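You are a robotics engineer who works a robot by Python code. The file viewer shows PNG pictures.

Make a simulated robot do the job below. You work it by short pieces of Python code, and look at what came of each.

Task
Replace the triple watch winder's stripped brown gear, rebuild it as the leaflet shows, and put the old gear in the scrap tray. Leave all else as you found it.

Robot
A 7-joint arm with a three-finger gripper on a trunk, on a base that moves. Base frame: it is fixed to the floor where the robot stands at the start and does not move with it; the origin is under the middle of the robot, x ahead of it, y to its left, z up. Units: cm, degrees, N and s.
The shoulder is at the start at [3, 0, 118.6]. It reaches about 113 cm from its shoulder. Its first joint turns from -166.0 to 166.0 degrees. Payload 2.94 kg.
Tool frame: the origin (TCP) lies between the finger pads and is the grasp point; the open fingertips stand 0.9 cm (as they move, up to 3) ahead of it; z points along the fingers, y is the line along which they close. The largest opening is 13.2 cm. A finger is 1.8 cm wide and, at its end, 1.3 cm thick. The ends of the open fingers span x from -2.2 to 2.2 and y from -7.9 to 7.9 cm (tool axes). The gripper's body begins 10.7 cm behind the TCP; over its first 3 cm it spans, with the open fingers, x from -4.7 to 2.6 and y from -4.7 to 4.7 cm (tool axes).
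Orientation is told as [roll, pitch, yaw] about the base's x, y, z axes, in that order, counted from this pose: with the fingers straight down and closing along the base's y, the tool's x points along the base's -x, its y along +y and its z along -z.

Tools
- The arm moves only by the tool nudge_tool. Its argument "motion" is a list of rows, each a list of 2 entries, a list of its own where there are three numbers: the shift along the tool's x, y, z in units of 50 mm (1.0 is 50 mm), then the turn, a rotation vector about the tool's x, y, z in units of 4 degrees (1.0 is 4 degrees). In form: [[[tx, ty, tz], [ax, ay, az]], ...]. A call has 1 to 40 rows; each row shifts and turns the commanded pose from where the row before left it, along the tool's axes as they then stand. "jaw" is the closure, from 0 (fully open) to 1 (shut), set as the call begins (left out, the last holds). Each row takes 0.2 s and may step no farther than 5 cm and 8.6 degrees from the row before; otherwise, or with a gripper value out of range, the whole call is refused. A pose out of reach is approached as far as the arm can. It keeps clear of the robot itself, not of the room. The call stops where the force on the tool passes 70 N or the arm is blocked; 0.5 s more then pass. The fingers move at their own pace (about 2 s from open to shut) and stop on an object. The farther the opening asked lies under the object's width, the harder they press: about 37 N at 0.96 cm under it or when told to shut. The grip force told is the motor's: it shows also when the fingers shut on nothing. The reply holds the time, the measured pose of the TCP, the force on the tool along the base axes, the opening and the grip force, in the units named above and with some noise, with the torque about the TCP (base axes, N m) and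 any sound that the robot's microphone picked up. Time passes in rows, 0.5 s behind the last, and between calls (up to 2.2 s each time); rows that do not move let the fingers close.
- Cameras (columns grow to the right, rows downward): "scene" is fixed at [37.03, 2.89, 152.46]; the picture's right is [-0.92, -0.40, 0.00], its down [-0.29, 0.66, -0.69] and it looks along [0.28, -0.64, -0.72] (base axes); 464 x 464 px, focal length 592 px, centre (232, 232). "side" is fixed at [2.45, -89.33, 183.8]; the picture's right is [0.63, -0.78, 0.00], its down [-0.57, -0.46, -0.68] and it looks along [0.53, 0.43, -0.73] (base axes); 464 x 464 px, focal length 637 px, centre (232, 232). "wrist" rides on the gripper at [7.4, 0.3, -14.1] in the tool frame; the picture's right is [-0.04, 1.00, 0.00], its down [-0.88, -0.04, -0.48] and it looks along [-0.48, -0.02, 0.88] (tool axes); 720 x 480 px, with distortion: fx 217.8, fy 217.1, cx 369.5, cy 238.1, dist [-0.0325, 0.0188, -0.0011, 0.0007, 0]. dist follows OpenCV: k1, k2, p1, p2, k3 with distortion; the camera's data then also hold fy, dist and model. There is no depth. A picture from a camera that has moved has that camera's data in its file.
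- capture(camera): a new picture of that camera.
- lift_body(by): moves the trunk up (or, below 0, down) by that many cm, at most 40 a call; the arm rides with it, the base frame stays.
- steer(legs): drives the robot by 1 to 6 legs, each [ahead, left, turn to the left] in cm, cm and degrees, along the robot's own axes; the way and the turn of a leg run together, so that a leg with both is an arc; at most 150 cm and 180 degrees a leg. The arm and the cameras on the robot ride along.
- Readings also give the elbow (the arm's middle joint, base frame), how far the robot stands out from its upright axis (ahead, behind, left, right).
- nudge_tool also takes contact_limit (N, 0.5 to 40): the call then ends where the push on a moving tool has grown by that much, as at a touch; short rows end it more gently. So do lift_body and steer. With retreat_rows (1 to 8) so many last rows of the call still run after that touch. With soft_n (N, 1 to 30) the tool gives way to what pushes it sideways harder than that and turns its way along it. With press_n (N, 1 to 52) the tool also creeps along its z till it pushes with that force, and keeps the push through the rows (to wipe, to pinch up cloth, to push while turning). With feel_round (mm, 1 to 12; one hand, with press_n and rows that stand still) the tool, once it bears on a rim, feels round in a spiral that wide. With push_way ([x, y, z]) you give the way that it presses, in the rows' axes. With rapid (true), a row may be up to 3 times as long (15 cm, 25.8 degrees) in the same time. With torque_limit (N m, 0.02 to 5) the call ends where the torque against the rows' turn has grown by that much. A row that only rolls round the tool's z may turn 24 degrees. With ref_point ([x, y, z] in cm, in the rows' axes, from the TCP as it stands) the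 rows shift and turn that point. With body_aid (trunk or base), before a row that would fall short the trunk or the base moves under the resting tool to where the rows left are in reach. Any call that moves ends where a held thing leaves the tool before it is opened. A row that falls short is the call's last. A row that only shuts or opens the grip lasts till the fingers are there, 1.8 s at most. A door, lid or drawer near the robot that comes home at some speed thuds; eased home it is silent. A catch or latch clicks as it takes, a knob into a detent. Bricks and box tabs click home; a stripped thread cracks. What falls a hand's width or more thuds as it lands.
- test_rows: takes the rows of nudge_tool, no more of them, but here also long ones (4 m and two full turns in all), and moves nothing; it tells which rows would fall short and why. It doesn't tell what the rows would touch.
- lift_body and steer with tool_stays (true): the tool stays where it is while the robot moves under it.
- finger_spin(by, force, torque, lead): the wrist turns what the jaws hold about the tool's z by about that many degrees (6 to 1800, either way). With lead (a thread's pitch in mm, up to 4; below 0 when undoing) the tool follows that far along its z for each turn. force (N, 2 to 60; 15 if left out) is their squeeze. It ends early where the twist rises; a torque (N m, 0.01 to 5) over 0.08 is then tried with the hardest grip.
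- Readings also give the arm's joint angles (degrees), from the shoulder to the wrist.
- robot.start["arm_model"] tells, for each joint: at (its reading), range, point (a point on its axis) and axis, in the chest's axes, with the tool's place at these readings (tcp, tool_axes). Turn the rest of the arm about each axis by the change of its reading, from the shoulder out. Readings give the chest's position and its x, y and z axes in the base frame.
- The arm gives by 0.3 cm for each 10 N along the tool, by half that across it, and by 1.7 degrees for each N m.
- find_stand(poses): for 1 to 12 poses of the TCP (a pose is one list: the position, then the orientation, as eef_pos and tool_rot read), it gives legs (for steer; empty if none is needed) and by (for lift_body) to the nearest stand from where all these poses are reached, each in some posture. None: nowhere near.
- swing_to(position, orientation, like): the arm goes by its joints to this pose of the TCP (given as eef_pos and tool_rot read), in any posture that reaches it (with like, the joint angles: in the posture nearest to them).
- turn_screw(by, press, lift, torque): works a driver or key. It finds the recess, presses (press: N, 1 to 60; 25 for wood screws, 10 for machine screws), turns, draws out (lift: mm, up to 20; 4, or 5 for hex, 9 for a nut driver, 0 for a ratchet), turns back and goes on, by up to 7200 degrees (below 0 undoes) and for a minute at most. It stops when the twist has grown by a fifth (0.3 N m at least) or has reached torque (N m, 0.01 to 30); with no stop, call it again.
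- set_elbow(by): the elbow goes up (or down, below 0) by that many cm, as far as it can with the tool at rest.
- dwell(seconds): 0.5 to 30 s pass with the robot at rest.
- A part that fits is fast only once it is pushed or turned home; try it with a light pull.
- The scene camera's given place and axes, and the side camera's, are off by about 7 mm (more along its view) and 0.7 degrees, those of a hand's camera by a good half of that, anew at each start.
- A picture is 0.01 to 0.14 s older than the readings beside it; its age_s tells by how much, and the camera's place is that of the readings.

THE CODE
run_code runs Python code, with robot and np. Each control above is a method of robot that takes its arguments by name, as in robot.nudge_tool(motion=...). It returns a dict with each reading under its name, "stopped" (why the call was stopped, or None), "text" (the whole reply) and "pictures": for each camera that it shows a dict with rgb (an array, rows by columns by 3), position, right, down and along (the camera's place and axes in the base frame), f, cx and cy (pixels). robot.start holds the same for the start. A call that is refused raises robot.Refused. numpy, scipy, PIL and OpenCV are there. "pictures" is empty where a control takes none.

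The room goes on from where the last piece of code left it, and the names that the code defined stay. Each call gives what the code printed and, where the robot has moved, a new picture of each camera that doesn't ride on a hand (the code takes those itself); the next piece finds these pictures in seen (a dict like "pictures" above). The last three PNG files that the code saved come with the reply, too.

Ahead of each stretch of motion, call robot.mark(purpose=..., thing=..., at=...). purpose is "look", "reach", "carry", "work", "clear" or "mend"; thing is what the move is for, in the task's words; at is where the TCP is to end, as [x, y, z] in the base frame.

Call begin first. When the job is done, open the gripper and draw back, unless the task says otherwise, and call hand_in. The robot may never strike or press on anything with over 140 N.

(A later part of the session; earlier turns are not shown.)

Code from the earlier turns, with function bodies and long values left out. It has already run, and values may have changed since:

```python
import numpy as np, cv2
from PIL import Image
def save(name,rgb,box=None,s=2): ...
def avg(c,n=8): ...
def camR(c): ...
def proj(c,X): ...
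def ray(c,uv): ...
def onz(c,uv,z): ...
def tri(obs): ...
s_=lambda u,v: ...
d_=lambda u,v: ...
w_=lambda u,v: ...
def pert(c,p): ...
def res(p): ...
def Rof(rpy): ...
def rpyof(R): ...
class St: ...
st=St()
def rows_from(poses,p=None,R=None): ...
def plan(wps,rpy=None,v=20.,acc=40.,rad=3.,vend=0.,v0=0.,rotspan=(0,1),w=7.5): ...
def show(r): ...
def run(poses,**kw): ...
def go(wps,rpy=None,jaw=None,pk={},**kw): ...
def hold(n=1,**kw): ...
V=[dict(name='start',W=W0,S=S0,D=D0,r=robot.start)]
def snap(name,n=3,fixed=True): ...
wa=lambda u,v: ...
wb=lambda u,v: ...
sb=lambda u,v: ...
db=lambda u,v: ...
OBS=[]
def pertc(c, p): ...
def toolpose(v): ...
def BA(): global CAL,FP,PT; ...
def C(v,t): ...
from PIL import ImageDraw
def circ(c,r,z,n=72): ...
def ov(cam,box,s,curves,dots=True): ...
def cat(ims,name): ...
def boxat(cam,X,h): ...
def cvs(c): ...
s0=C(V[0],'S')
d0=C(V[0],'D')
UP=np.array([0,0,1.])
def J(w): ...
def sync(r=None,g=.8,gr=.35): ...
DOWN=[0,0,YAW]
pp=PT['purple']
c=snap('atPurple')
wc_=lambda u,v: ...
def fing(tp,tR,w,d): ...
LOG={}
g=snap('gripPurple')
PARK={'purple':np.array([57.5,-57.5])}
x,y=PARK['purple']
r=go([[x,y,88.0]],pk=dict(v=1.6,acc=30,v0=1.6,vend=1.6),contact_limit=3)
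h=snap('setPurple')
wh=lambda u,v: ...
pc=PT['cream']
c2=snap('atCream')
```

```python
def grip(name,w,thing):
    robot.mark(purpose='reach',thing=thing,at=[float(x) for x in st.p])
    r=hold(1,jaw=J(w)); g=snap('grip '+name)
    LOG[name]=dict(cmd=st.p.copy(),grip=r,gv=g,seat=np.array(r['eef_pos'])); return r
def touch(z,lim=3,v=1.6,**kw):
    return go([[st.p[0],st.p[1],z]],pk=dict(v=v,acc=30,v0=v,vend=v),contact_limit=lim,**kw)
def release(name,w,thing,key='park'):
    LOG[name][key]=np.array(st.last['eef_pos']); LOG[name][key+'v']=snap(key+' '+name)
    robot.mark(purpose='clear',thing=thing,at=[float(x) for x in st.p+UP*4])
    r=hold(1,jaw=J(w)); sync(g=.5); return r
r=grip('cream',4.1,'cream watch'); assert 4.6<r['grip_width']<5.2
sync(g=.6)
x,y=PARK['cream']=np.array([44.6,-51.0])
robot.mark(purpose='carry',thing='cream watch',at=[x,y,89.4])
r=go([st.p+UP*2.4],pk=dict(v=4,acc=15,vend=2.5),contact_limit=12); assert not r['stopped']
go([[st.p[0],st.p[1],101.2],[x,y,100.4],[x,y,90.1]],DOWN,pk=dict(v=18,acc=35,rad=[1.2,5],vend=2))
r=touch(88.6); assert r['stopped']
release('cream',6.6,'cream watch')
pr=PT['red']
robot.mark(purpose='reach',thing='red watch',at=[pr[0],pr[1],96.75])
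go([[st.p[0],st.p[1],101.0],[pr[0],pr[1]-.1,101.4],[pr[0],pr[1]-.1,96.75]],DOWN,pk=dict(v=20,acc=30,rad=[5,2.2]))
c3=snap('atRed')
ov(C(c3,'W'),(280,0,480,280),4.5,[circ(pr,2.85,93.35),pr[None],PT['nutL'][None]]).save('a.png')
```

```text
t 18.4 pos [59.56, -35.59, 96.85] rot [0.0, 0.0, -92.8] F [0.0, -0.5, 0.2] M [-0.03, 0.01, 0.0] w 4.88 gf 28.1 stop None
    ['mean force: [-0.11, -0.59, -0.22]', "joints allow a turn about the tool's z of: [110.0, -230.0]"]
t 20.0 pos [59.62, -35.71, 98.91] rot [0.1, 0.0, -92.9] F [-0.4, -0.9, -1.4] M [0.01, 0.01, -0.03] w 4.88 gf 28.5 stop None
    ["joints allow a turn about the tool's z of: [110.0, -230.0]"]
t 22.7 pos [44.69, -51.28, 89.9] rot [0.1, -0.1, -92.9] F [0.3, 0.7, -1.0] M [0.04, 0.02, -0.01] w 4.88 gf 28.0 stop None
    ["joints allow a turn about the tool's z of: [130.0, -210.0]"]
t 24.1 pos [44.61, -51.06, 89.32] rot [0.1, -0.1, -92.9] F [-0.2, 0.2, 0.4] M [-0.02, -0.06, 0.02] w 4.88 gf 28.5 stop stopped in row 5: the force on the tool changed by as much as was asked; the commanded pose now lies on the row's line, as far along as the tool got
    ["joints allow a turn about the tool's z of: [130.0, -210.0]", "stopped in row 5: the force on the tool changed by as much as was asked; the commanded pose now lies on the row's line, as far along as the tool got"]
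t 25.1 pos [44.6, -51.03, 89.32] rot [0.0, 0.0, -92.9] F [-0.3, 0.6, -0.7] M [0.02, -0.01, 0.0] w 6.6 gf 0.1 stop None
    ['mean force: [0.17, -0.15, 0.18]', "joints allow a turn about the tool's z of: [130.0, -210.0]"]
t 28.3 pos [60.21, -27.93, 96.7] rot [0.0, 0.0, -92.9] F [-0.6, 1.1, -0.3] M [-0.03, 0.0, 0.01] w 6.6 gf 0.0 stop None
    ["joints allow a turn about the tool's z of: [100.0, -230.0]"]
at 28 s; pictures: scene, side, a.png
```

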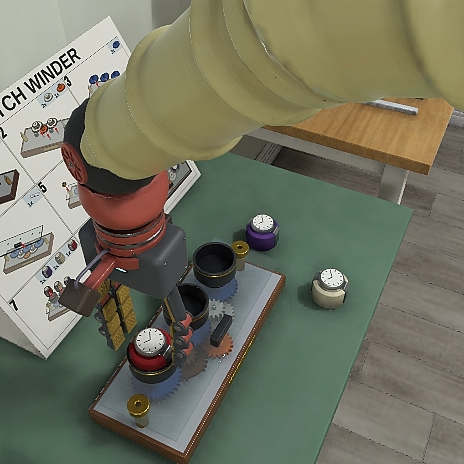

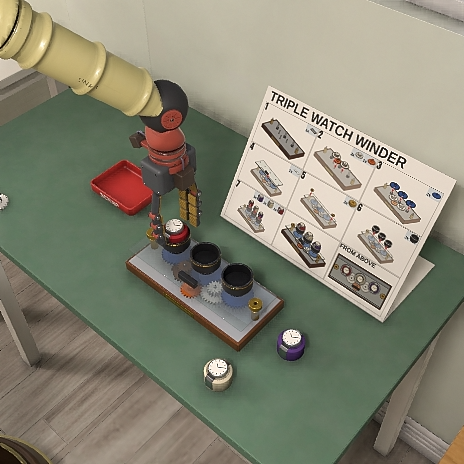

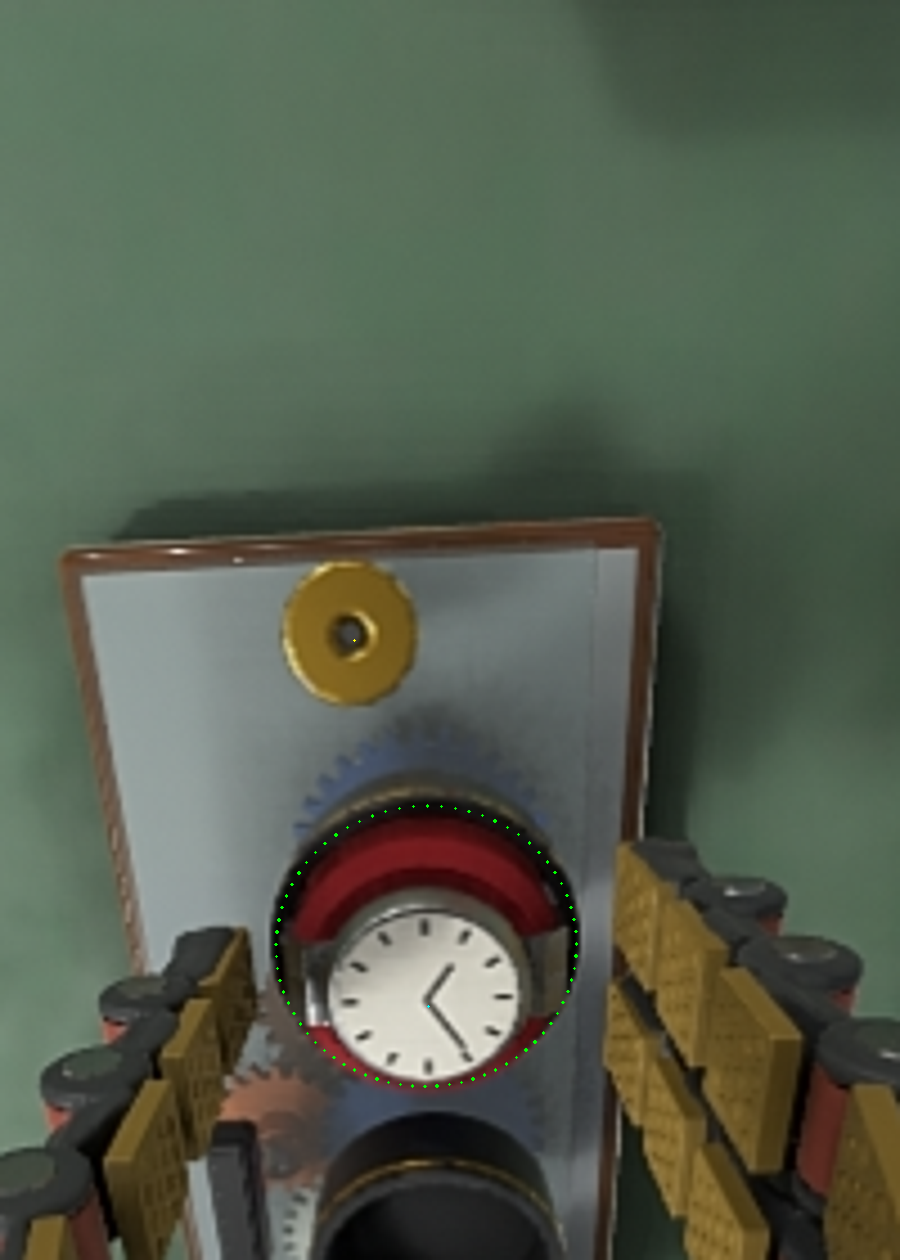

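```python
def grip(name,w,thing,at=None):
    ps=[]
    if at is not None:
        e=np.array(at,float)-np.array(st.last['eef_pos'])
        if np.linalg.norm(e)>.12: ps.append((st.p+e*.9,st.R.copy()))
    q=ps[-1][0] if ps else st.p.copy()
    ps.append((q.copy(),st.R.copy()))
    robot.mark(purpose='reach',thing=thing,at=[float(x) for x in q])
    r=run(ps,jaw=J(w)); g=snap('grip '+name)
    L=LOG.setdefault(name,{})
    if 'grip' not in L: L.update(cmd=st.p.copy(),grip=r,gv=g,seat=np.array(r['eef_pos']))
    else: L.update(grip2=r,gv2=g)
    sync(g=.6); return r
r=grip('red',4.1,'red watch',[pr[0],pr[1],96.7]); assert 4.6<r['grip_width']<5.2
x,y=PARK['red']=np.array([45.4,-19.3])
robot.mark(purpose='carry',thing='red watch',at=[x,y,89.4])
r=go([st.p+UP*2.4],pk=dict(v=4,acc=15,vend=2.5),contact_limit=12); assert not r['stopped']
go([[st.p[0],st.p[1],101.0],[x,y,100.0],[x,y,90.1]],DOWN,pk=dict(v=18,acc=35,rad=[1.2,5],vend=2))
r=touch(88.6); assert r['stopped']
release('red',7.1,'red watch')
robot.mark(purpose='reach',thing='left cup',at=[pr[0],pr[1],94.2])
go([[st.p[0],st.p[1],98.8],[pr[0],pr[1],99.0],[pr[0],pr[1],97.2]],DOWN,pk=dict(v=18,acc=30,rad=[5,1.8]))
c4=snap('overCupL')
ov(C(c4,'W'),(290,60,470,280),6,[circ(pr,2.85,93.35),circ(pr,2.85,90.9)]).save('a.png')
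```

```text
t 29.6 pos [59.87, -27.84, 96.85] rot [0.2, -0.2, -92.3] F [-0.2, 0.7, -0.3] M [0.03, 0.05, 0.01] w 4.92 gf 25.9 stop None
    ["joints allow a turn about the tool's z of: [100.0, -230.0]"]
t 31.2 pos [59.67, -28.0, 99.28] rot [0.1, -0.1, -92.4] F [-0.1, -0.8, -0.4] M [0.02, -0.02, -0.01] w 4.92 gf 28.8 stop None
    ["joints allow a turn about the tool's z of: [100.0, -230.0]"]
t 33.5 pos [45.27, -19.09, 89.98] rot [0.1, -0.2, -92.4] F [0.4, 0.1, -0.4] M [0.01, -0.01, 0.01] w 4.92 gf 28.5 stop None
    ["joints allow a turn about the tool's z of: [100.0, -240.0]"]
t 34.9 pos [45.34, -19.11, 89.48] rot [0.1, -0.1, -92.4] F [0.0, 1.3, -0.9] M [0.03, 0.01, 0.01] w 4.92 gf 28.7 stop stopped in row 4: the force on the tool changed by as much as was asked; the commanded pose now lies on the row's line, as far along as the tool got
    ["joints allow a turn about the tool's z of: [100.0, -240.0]", "stopped in row 4: the force on the tool changed by as much as was asked; the commanded pose now lies on the row's line, as far along as the tool got"]
t 35.8 pos [45.31, -19.11, 89.52] rot [0.1, -0.1, -92.4] F [-0.5, 0.3, 0.0] M [0.02, 0.04, -0.05] w 7.12 gf 0.1 stop None
    ['mean force: [0.27, 0.16, -0.64]', "joints allow a turn about the tool's z of: [100.0, -240.0]"]
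t 38.3 pos [59.85, -27.89, 97.28] rot [-0.1, 0.1, -92.6] F [-0.2, -0.6, 1.4] M [-0.03, -0.02, -0.05] w 7.12 gf 0.1 stop None
    ["joints allow a turn about the tool's z of: [100.0, -230.0]"]
at 38 s; pictures: scene, side, a.png
```

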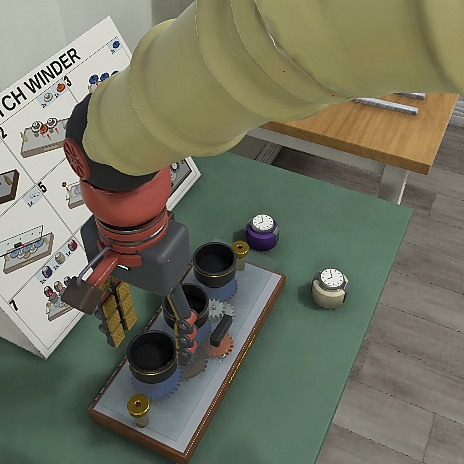

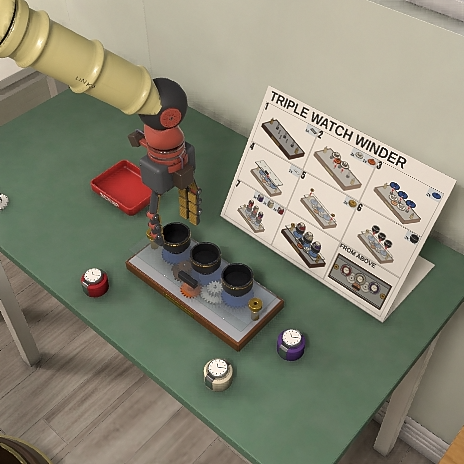

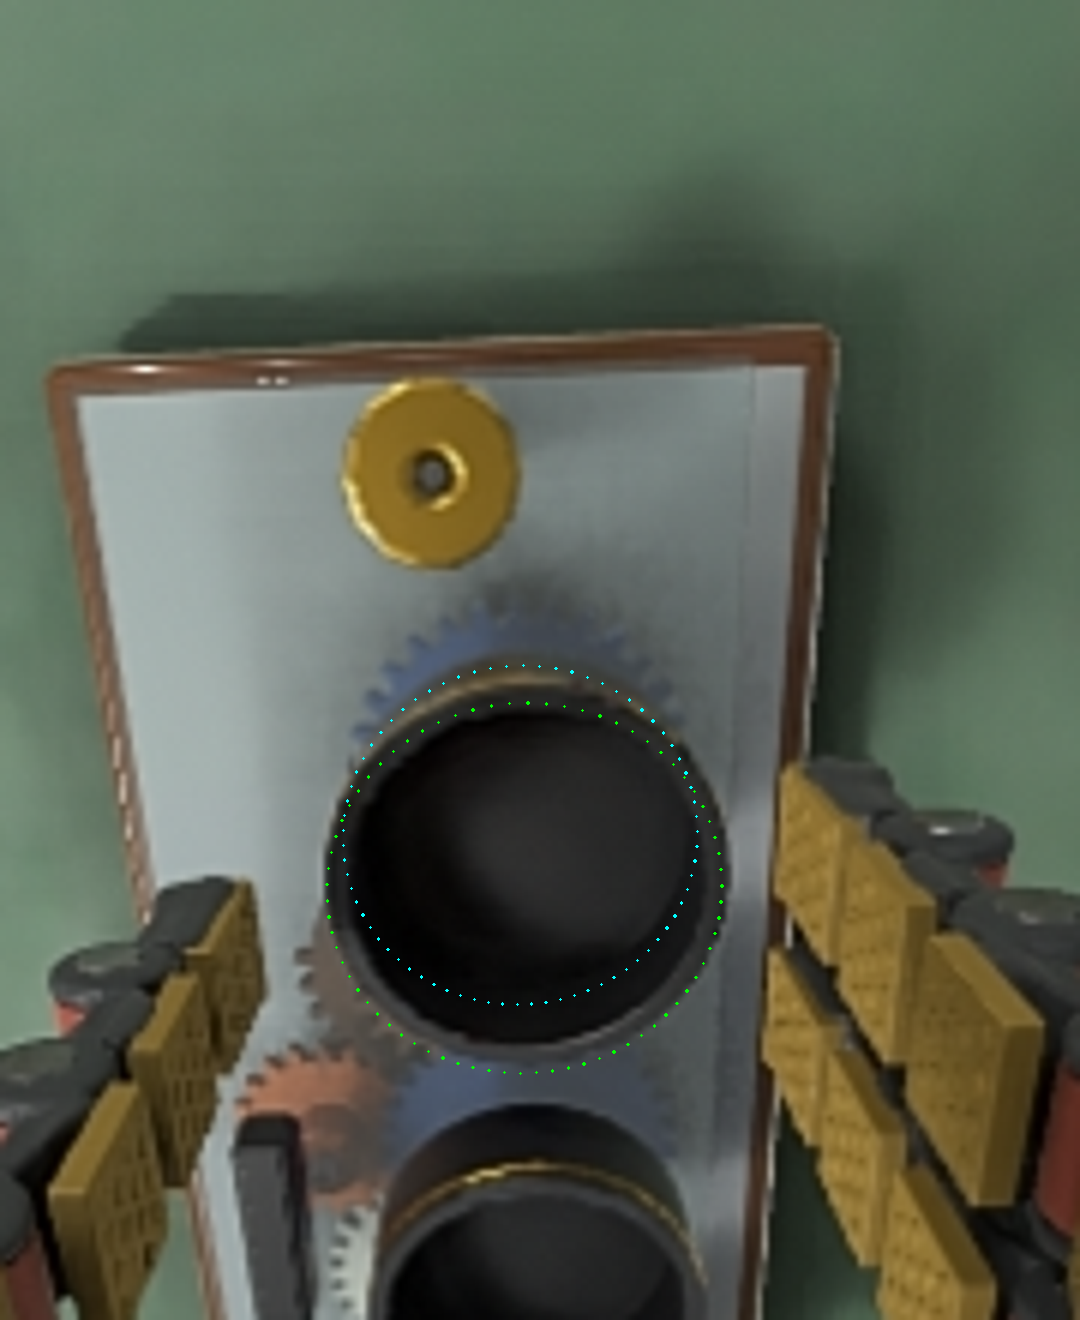

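```python
from scipy.ndimage import map_coordinates, gaussian_filter
def samp(cam,X):
    uv=proj(cam,X)-0.5; im=cam['rgb'].astype(float)
    return np.stack([map_coordinates(im[...,k],[uv[:,1],uv[:,0]],order=1,mode='nearest') for k in range(3)],1)
def topview(cam,cen,z,half=4,ppc=60):
    n=int(2*half*ppc); t=(np.arange(n)+.5)/ppc-half
    X,Y=np.meshgrid(cen[0]+t,cen[1]-t); Pts=np.stack([X.ravel(),Y.ravel(),np.full(X.size,z)],1)
    uv=(proj(cam,Pts)-0.5).reshape(n,n,2).astype(np.float32)
    return cv2.remap(cam['rgb'],uv[...,0],uv[...,1],cv2.INTER_CUBIC)
def topim(cam,cen,z,half=4,ppc=80,radii=(),gain=1.,gam=1.):
    A=topview(cam,cen,z,half,ppc); A=(255*np.clip(A/255.*gain,0,1)**gam).astype(np.uint8)
    im=Image.fromarray(A); d=ImageDraw.Draw(im); m=half*ppc
    for r_ in radii:
        for t in np.linspace(0,2*np.pi,60,endpoint=False):
            x,y=m+r_*ppc*np.cos(t),m+r_*ppc*np.sin(t); d.ellipse([x-1.2,y-1.2,x+1.2,y+1.2],fill='lime')
    d.line([m-8,m,m+8,m],fill='red'); d.line([m,m-8,m,m+8],fill='red')
    return im
w4=lambda u,v:np.array([290+u/6,60+v/6])
for k,u in dict(nutL=(432,473),plateFL=(76,395),plateBL=(805,366)).items(): OBS.append((k,'W',c4['W'],w4(*u),.35))
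w3=lambda u,v:np.array([280+u/4.5,v/4.5])
for k,u in dict(nutL=(350,634),plateFL=(81,576),plateBL=(639,547),red=(427,1001)).items(): OBS.append((k,'W',c3['W'],w3(*u),.35))
w2_=lambda u,v:np.array([300+u/6,100+v/6])
for k,u in dict(cream=(470,746),red=(450,26),pinL=(337,344)).items(): OBS.append((k,'W',c2['W'],w2_(*u),.35))
BA()
s0=C(V[0],'S'); d0=C(V[0],'D')
pr=PT['red']
cat([topim(C(c4,'W'),pr,93.3,3.5,80,[2.9],gam=.6),topim(C(c4,'S'),pr,93.3,3.5,80,[2.9],gam=.6),topim(C(c4,'D'),pr,93.3,3.5,80,[2.9],gam=.6)],'a.png')
```

```text
glassFL W [-0.66 -0.87]
nutR W [-0.23  0.73]
pinL W [0.84 0.31]
plateFR W [-0.92 -0.05]
glassFL W [0.94 0.12]
plateBR W [-1.05 -0.15]
F W o [-0.38 -0.26]
F W i [-0.4   0.05]
F W -i [ 0.12 -0.48]
F W -o [-0.05  0.57]
F W s [ 0.61 -0.24]
F W -s [ 1.46 -0.29]
F S o [ 0.9  -0.28]
F S i [ 0.04 -0.21]
F S -i [ 0.7  -0.44]
F S -o [-0.28 -0.16]
F D o [0.12 0.11]
F D i [-0.47 -0.16]
F D -i [0.15 0.07]
F D -o [-0.71 -0.26]
{'S': array([ 0.53,  0.26, -0.53,  0.1 , -0.02, -0.3 ]), 'D': array([-0.39,  0.19, -0.62,  0.32,  0.24, -0.44]), 'W': array([-0.51,  0.21,  0.26,  0.25,  0.09,  0.15])} [2.14 0.44 2.72] 41.05298159458286
[[ 0.01  0.01  0.    0.03 -0.03  0.03]
 [-0.02  0.06 -0.02  0.07  0.08 -0.07]
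 [-0.03 -0.03  0.02 -0.07  0.07  0.03]
 [-0.    0.06  0.01  0.1   0.01  0.02]
 [ 0.02 -0.01 -0.02 -0.02 -0.03 -0.03]
 [ 0.    0.05 -0.    0.08 -0.03  0.03]
 [ 0.04  0.01  0.02  0.05 -0.05 -0.05]
 [-0.05 -0.05 -0.02 -0.1   0.08  0.03]]
cream [ 59.62 -35.74  95.45]
glassFL [ 53.61 -20.71  88.99]
glassFR [ 52.22 -50.15  89.14]
leafBL [ 75.86 -25.86  84.2 ]
leafBR [ 73.07 -67.82  84.11]
leafTR [ 87.75 -68.74 110.24]
nutL [ 59.07 -22.27  90.65]
nutR [ 57.81 -49.04  90.61]
pinL [ 57.98 -31.63  88.47]
pinR [ 57.61 -39.63  88.2 ]
plateBL [ 65.35 -21.41  86.23]
plateBR [ 63.91 -50.53  86.27]
plateFL [ 52.97 -20.83  86.32]
plateFR [ 51.56 -49.95  86.25]
purple [ 59.25 -43.74  95.42]
red [ 59.98 -27.76  95.48]
at 38 s; pictures: a.png
```

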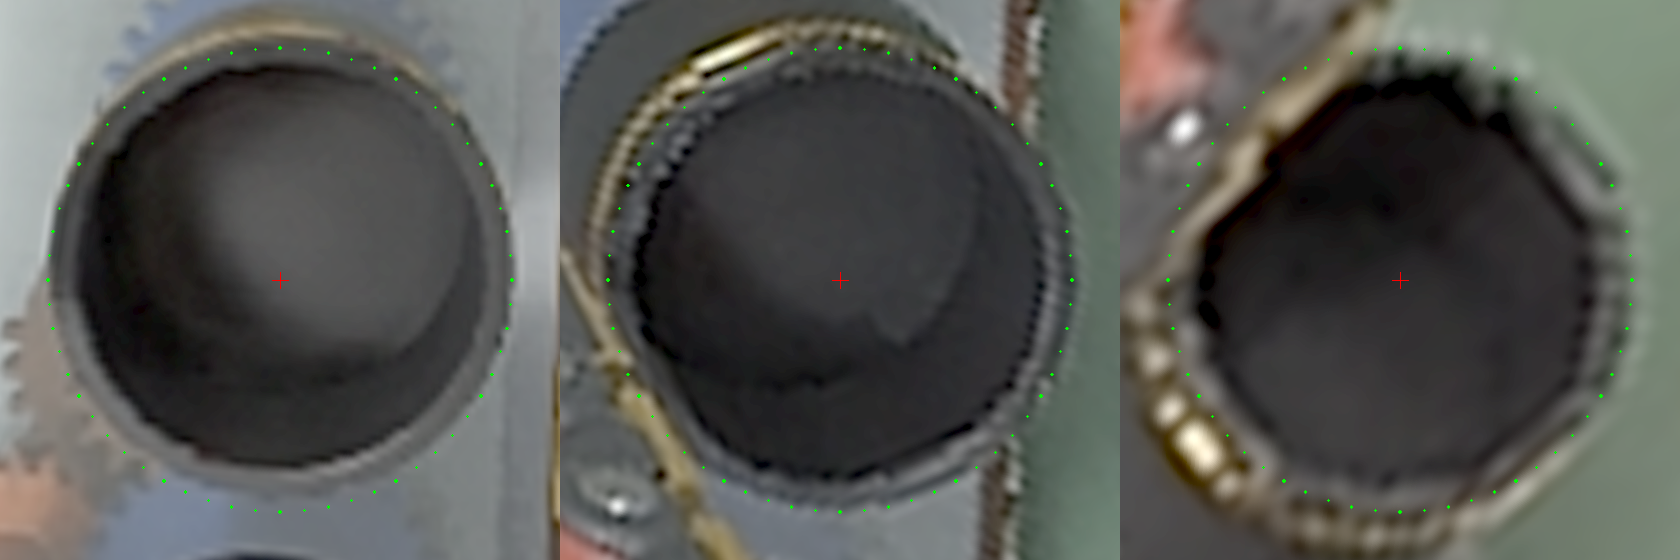

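```python
SH={'L':np.array([59.98,-27.73,0]),'M':np.array([59.61,-35.72,0]),'R':np.array([59.24,-43.71,0])}
sync(g=.8)
tgt=SH['L']+UP*94.2
robot.mark(purpose='reach',thing='left cup',at=list(tgt))
go([tgt],DOWN,pk=dict(v=6,acc=20))
r=grip('cupL',4.8,'left cup',tgt); assert 5.2<r['grip_width']<6
x,y=PARK['cupL']=np.array([45.0,-27.2])
robot.mark(purpose='carry',thing='left cup',at=[x,y,89.2])
r=go([st.p+UP*2.0],pk=dict(v=2,acc=15,vend=1),contact_limit=15)
h=snap('liftCupL')
cat([ov(C(h,'S'),boxat(s0,SH['L']+UP*92,50),8,[]),ov(C(h,'D'),boxat(d0,SH['L']+UP*92,40),10,[])],'b.png')
ov(C(h,'W'),(290,60,470,280),5,[]).save('a.png')
```

```text
t 39.4 pos [60.12, -27.83, 93.95] rot [-0.1, 0.0, -92.6] F [-0.3, -0.2, -0.7] M [-0.01, 0.03, 0.0] w 7.12 gf 0.1 stop None
    ["joints allow a turn about the tool's z of: [100.0, -240.0]"]
t 40.4 pos [60.04, -27.66, 94.42] rot [-0.1, 0.1, -92.9] F [1.5, 0.6, -0.7] M [-0.02, -0.01, 0.09] w 5.79 gf 21.2 stop None
    ["joints allow a turn about the tool's z of: [100.0, -240.0]"]
t 42.1 pos [60.1, -27.85, 96.33] rot [-0.2, 0.1, -93.0] F [-0.1, 0.9, -0.2] M [0.01, 0.03, -0.02] w 5.75 gf 31.1 stop None
    ["joints allow a turn about the tool's z of: [100.0, -240.0]", 'heard: pop']
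at 42 s; pictures: scene, side, b.png, a.png
```

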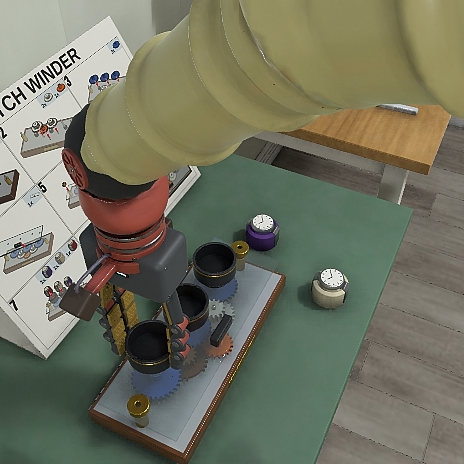

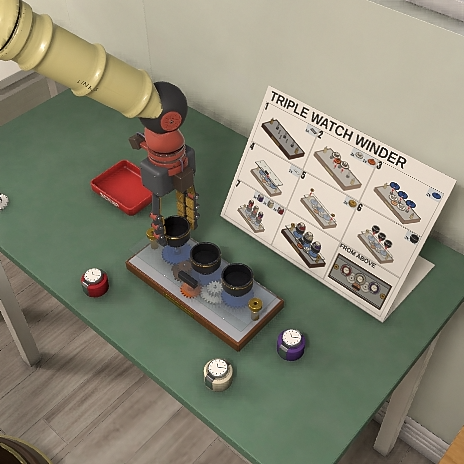

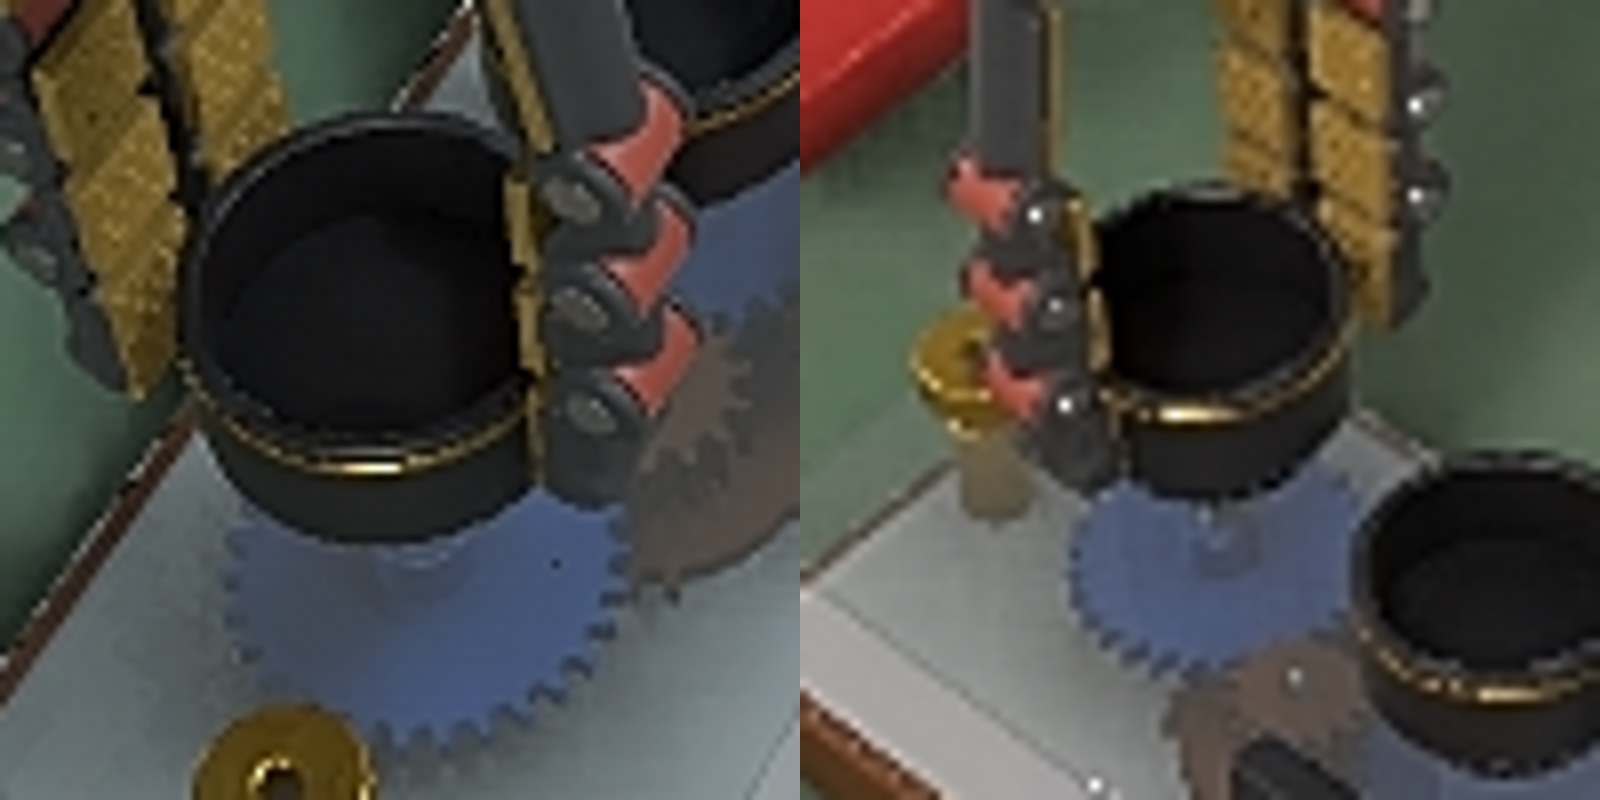

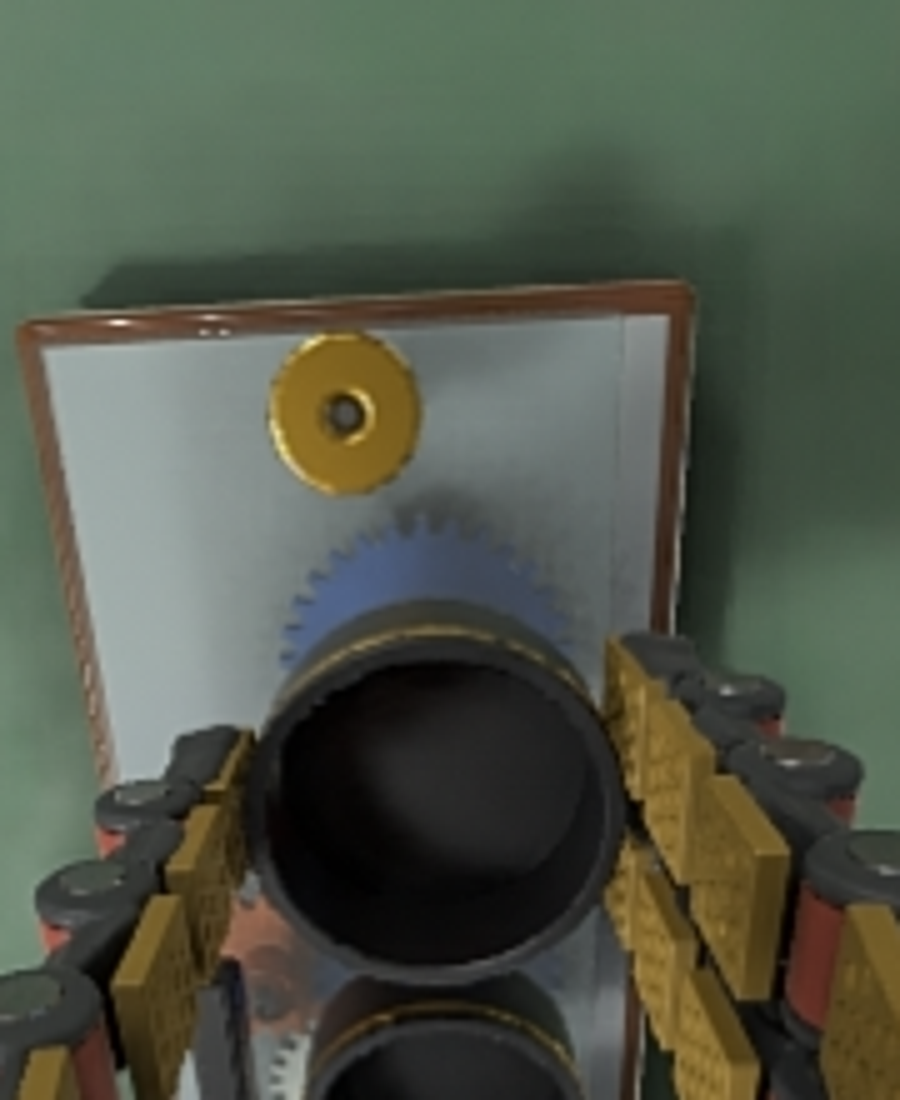

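```python
def gray(A): return cv2.cvtColor(A,cv2.COLOR_RGB2GRAY).astype(np.float32)
def shift_of(camRef,cam,X,half=1.5,sr=.6,ppc=40):
    T=topview(camRef,X,X[2],half,ppc).astype(np.float32); I=topview(cam,X,X[2],half+sr,ppc).astype(np.float32)
    M=cv2.matchTemplate(I,T,cv2.TM_CCOEFF_NORMED); _,mx,_,(j,i)=cv2.minMaxLoc(M)
    def sub(m,k): 
        if k==0 or k==len(m)-1: return k
        return k+.5*(m[k-1]-m[k+1])/(m[k-1]-2*m[k]+m[k+1])
    c=(M.shape[0]-1)/2
    return np.array([(sub(M[i],j)-c)/ppc,-(sub(M[:,j],i)-c)/ppc]),mx
ref=C(c4,'W')
for v in V:
    if v['name'] in('atRed','grip red','overCupL','grip cupL','liftCupL'):
        print(v['name'],'read-cmd',np.array(v['r']['eef_pos'])-v['cmd'][0],v['r']['tool_rot'],[shift_of(ref,C(v,'W'),PT[k])[0] for k in('nutL','plateFL','plateBL')],v['r']['joint angles'])
```

```text
atRed read-cmd [ 0.26 -0.03 -0.05] [0.0, 0.0, -92.9] [array([-0.08, -0.03], dtype=float32), array([-0.12, -0.04], dtype=float32), array([-0.04, -0.02], dtype=float32)] [26.2, 26.1, 26.2, 80.8, 0.2, 46.6, 66.5]
grip red read-cmd [ 0.15 -0.05  0.1 ] [0.2, -0.2, -92.3] [array([ 0.05, -0.03], dtype=float32), array([ 0.01, -0.04], dtype=float32), array([ 0.07, -0.03], dtype=float32)] [26.1, 25.5, 26.4, 81.3, 0.0, 46.4, 66.3]
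overCupL read-cmd [-0.1  -0.09  0.08] [-0.1, 0.1, -92.6] [array([-0., -0.], dtype=float32), array([ 0., -0.], dtype=float32), array([-0., -0.], dtype=float32)] [26.3, 25.3, 26.7, 80.8, 0.1, 47.1, 66.1]
grip cupL read-cmd [ 0.19 -0.02 -0.  ] [-0.1, 0.1, -92.9] [array([ 0.07, -0.05], dtype=float32), array([ 0.06, -0.09], dtype=float32), array([ 0.08, -0.06], dtype=float32)] [26.0, 27.1, 27.8, 80.5, 0.1, 44.5, 66.8]
liftCupL read-cmd [ 0.13 -0.2  -0.09] [-0.2, 0.1, -93.0] [array([ 0.02, -0.  ], dtype=float32), array([ 0.04, -0.  ], dtype=float32), array([ 0.01, -0.02], dtype=float32)] [26.1, 25.9, 27.0, 80.5, 0.1, 46.5, 66.9]
at 42 s; pictures: none, as the robot has not moved
```

```python
go([[st.p[0],st.p[1],98.6],[x,y,98.0],[x,y,90.0]],DOWN,pk=dict(v=16,acc=35,rad=[1.5,4.5],vend=2))
r=touch(87.3)
h=snap('setCupL')
cat([ov(C(h,'S'),boxat(s0,[x,y,87],50),8,[]),ov(C(h,'D'),boxat(d0,[x,y,87],40),10,[])],'b.png')
ov(C(h,'W'),(260,60,560,280),5,[]).save('a.png')
```

```text
t 44.6 pos [45.0, -27.3, 89.83] rot [-0.1, 0.1, -93.0] F [-0.8, -0.4, -0.5] M [-0.01, 0.01, 0.02] w 5.75 gf 31.1 stop None
    ["joints allow a turn about the tool's z of: [110.0, -230.0]"]
t 46.4 pos [45.04, -27.22, 88.61] rot [-0.1, 0.1, -93.0] F [-0.2, -0.9, -0.8] M [0.0, -0.02, 0.0] w 5.75 gf 30.7 stop stopped in row 6: the force on the tool changed by as much as was asked; the commanded pose now lies on the row's line, as far along as the tool got
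    ["joints allow a turn about the tool's z of: [110.0, -230.0]", "stopped in row 6: the force on the tool changed by as much as was asked; the commanded pose now lies on the row's line, as far along as the tool got"]
at 46 s; pictures: scene, side, b.png, a.png
```

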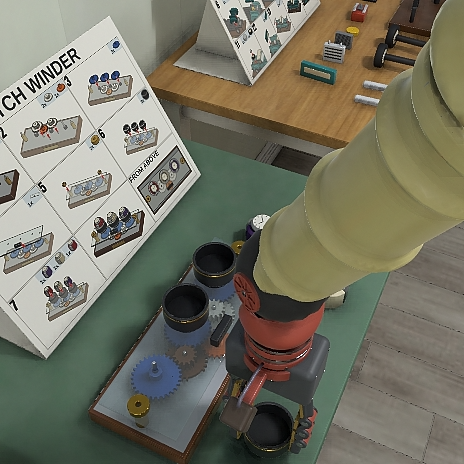

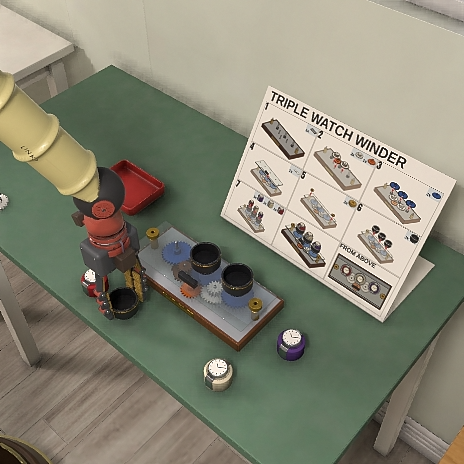

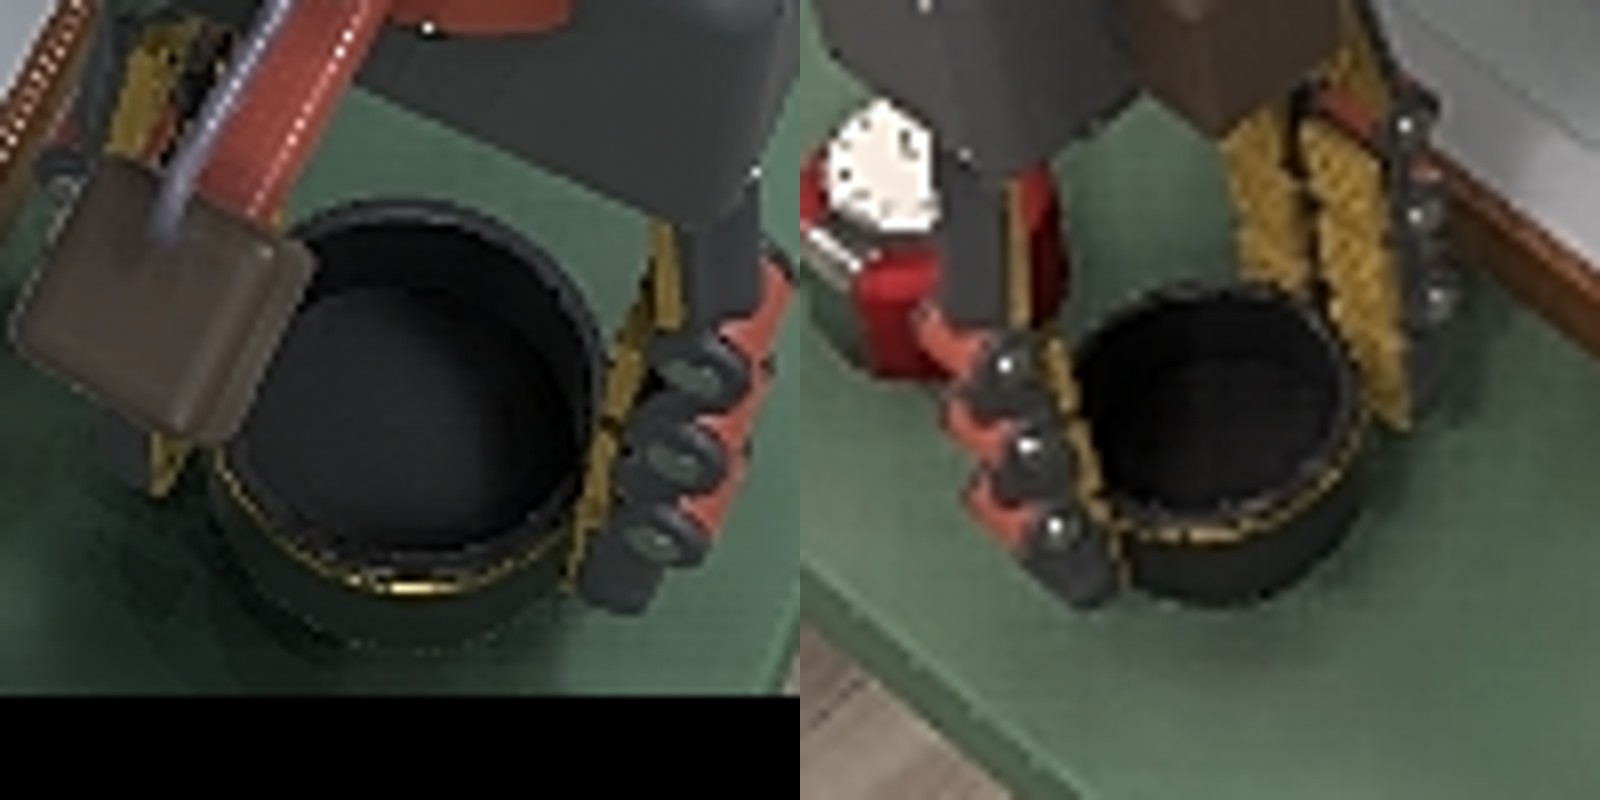

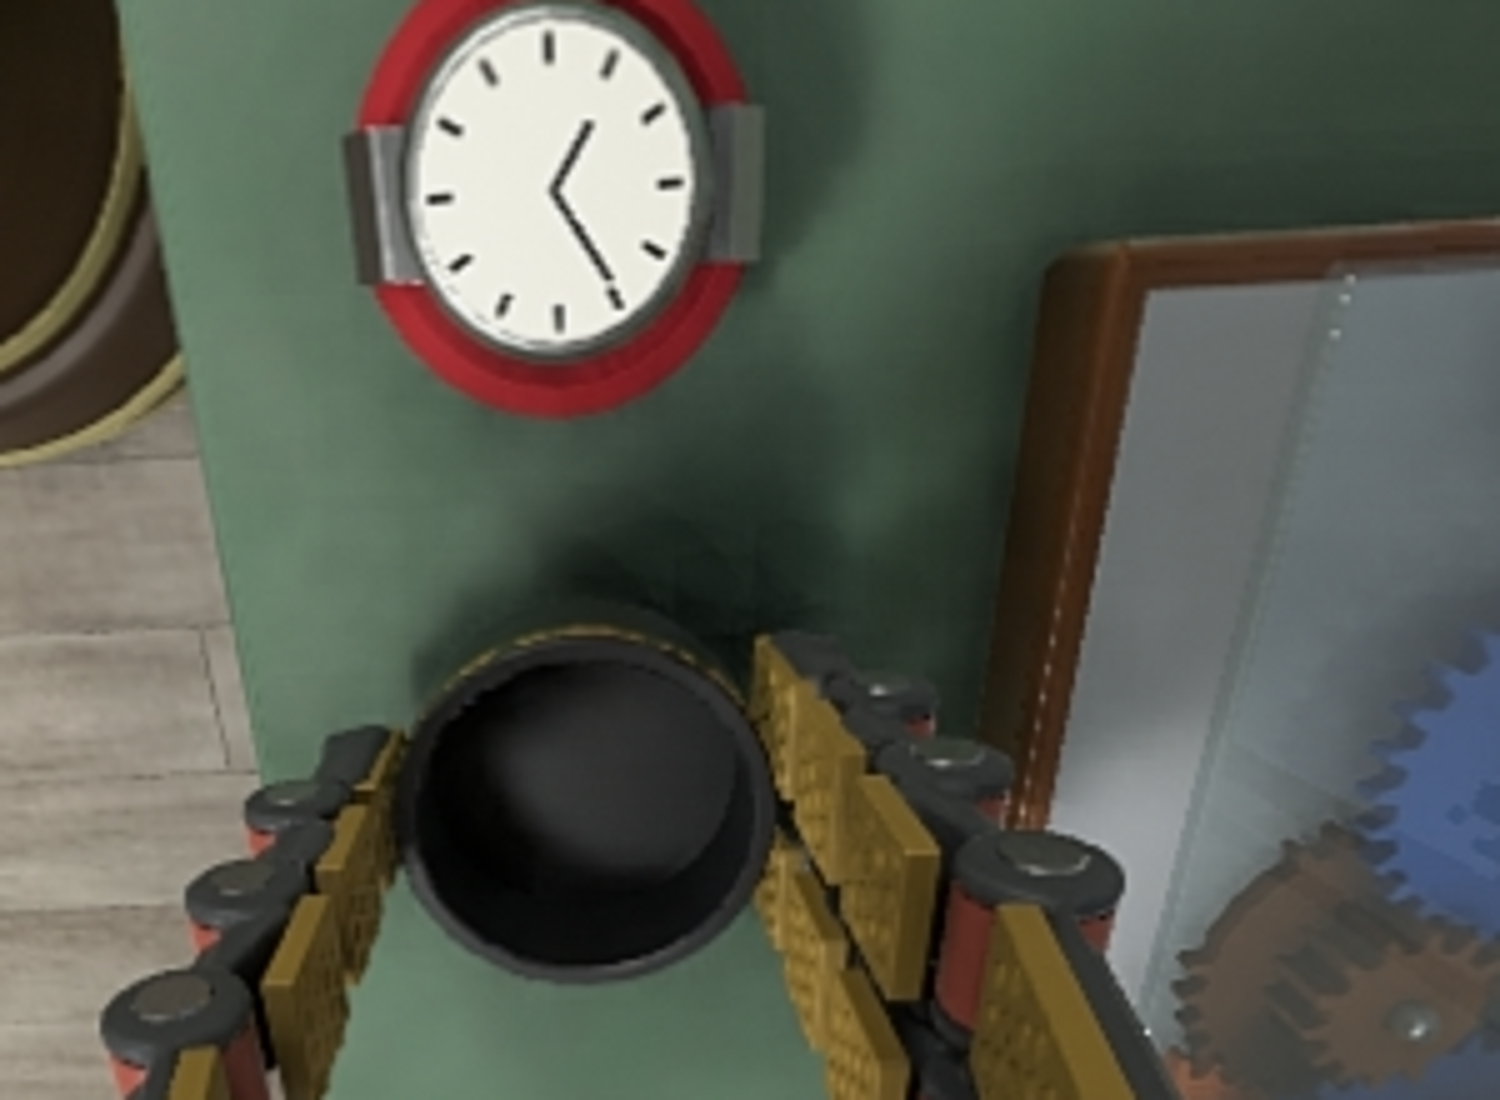

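```python
release('cupL',7.0,'left cup')
h2=snap('relCupL')
tp=np.array(st.last['eef_pos'])
sh,mx=shift_of(C(h,'W'),C(h2,'W'),np.array([tp[0],tp[1],87.25]),half=2.7); print(sh,mx)
cat([ov(C(h,'W'),(310,150,450,280),5,[]),ov(C(h2,'W'),(310,150,450,280),5,[])],'a.png')
assert np.linalg.norm(sh)<.3
tgt=SH['M']+UP*94.4
robot.mark(purpose='reach',thing='middle cup',at=list(tgt))
go([[st.p[0],st.p[1],98.4],tgt+UP*4.3,tgt],DOWN,pk=dict(v=16,acc=22,rad=[5,1.6]))
c5=snap('atCupM')
ov(C(c5,'W'),(290,20,470,280),5,[circ(SH['M'],2.88,93.05)]).save('b.png')
```

```text
t 47.4 pos [44.9, -27.25, 88.58] rot [-0.2, 0.2, -92.5] F [-0.3, -0.6, -0.6] M [0.01, 0.01, 0.03] w 6.96 gf 0.0 stop None
    ['mean force: [0.03, -0.28, -0.29]', "joints allow a turn about the tool's z of: [110.0, -230.0]"]
[-0.19  0.09] 0.9526137709617615
t 50.3 pos [59.7, -35.85, 94.43] rot [0.0, 0.0, -92.5] F [-0.2, 0.3, -0.4] M [-0.01, 0.01, -0.02] w 6.96 gf 0.1 stop None
    ["joints allow a turn about the tool's z of: [110.0, -230.0]"]
at 50 s; pictures: scene, side, a.png, b.png
```

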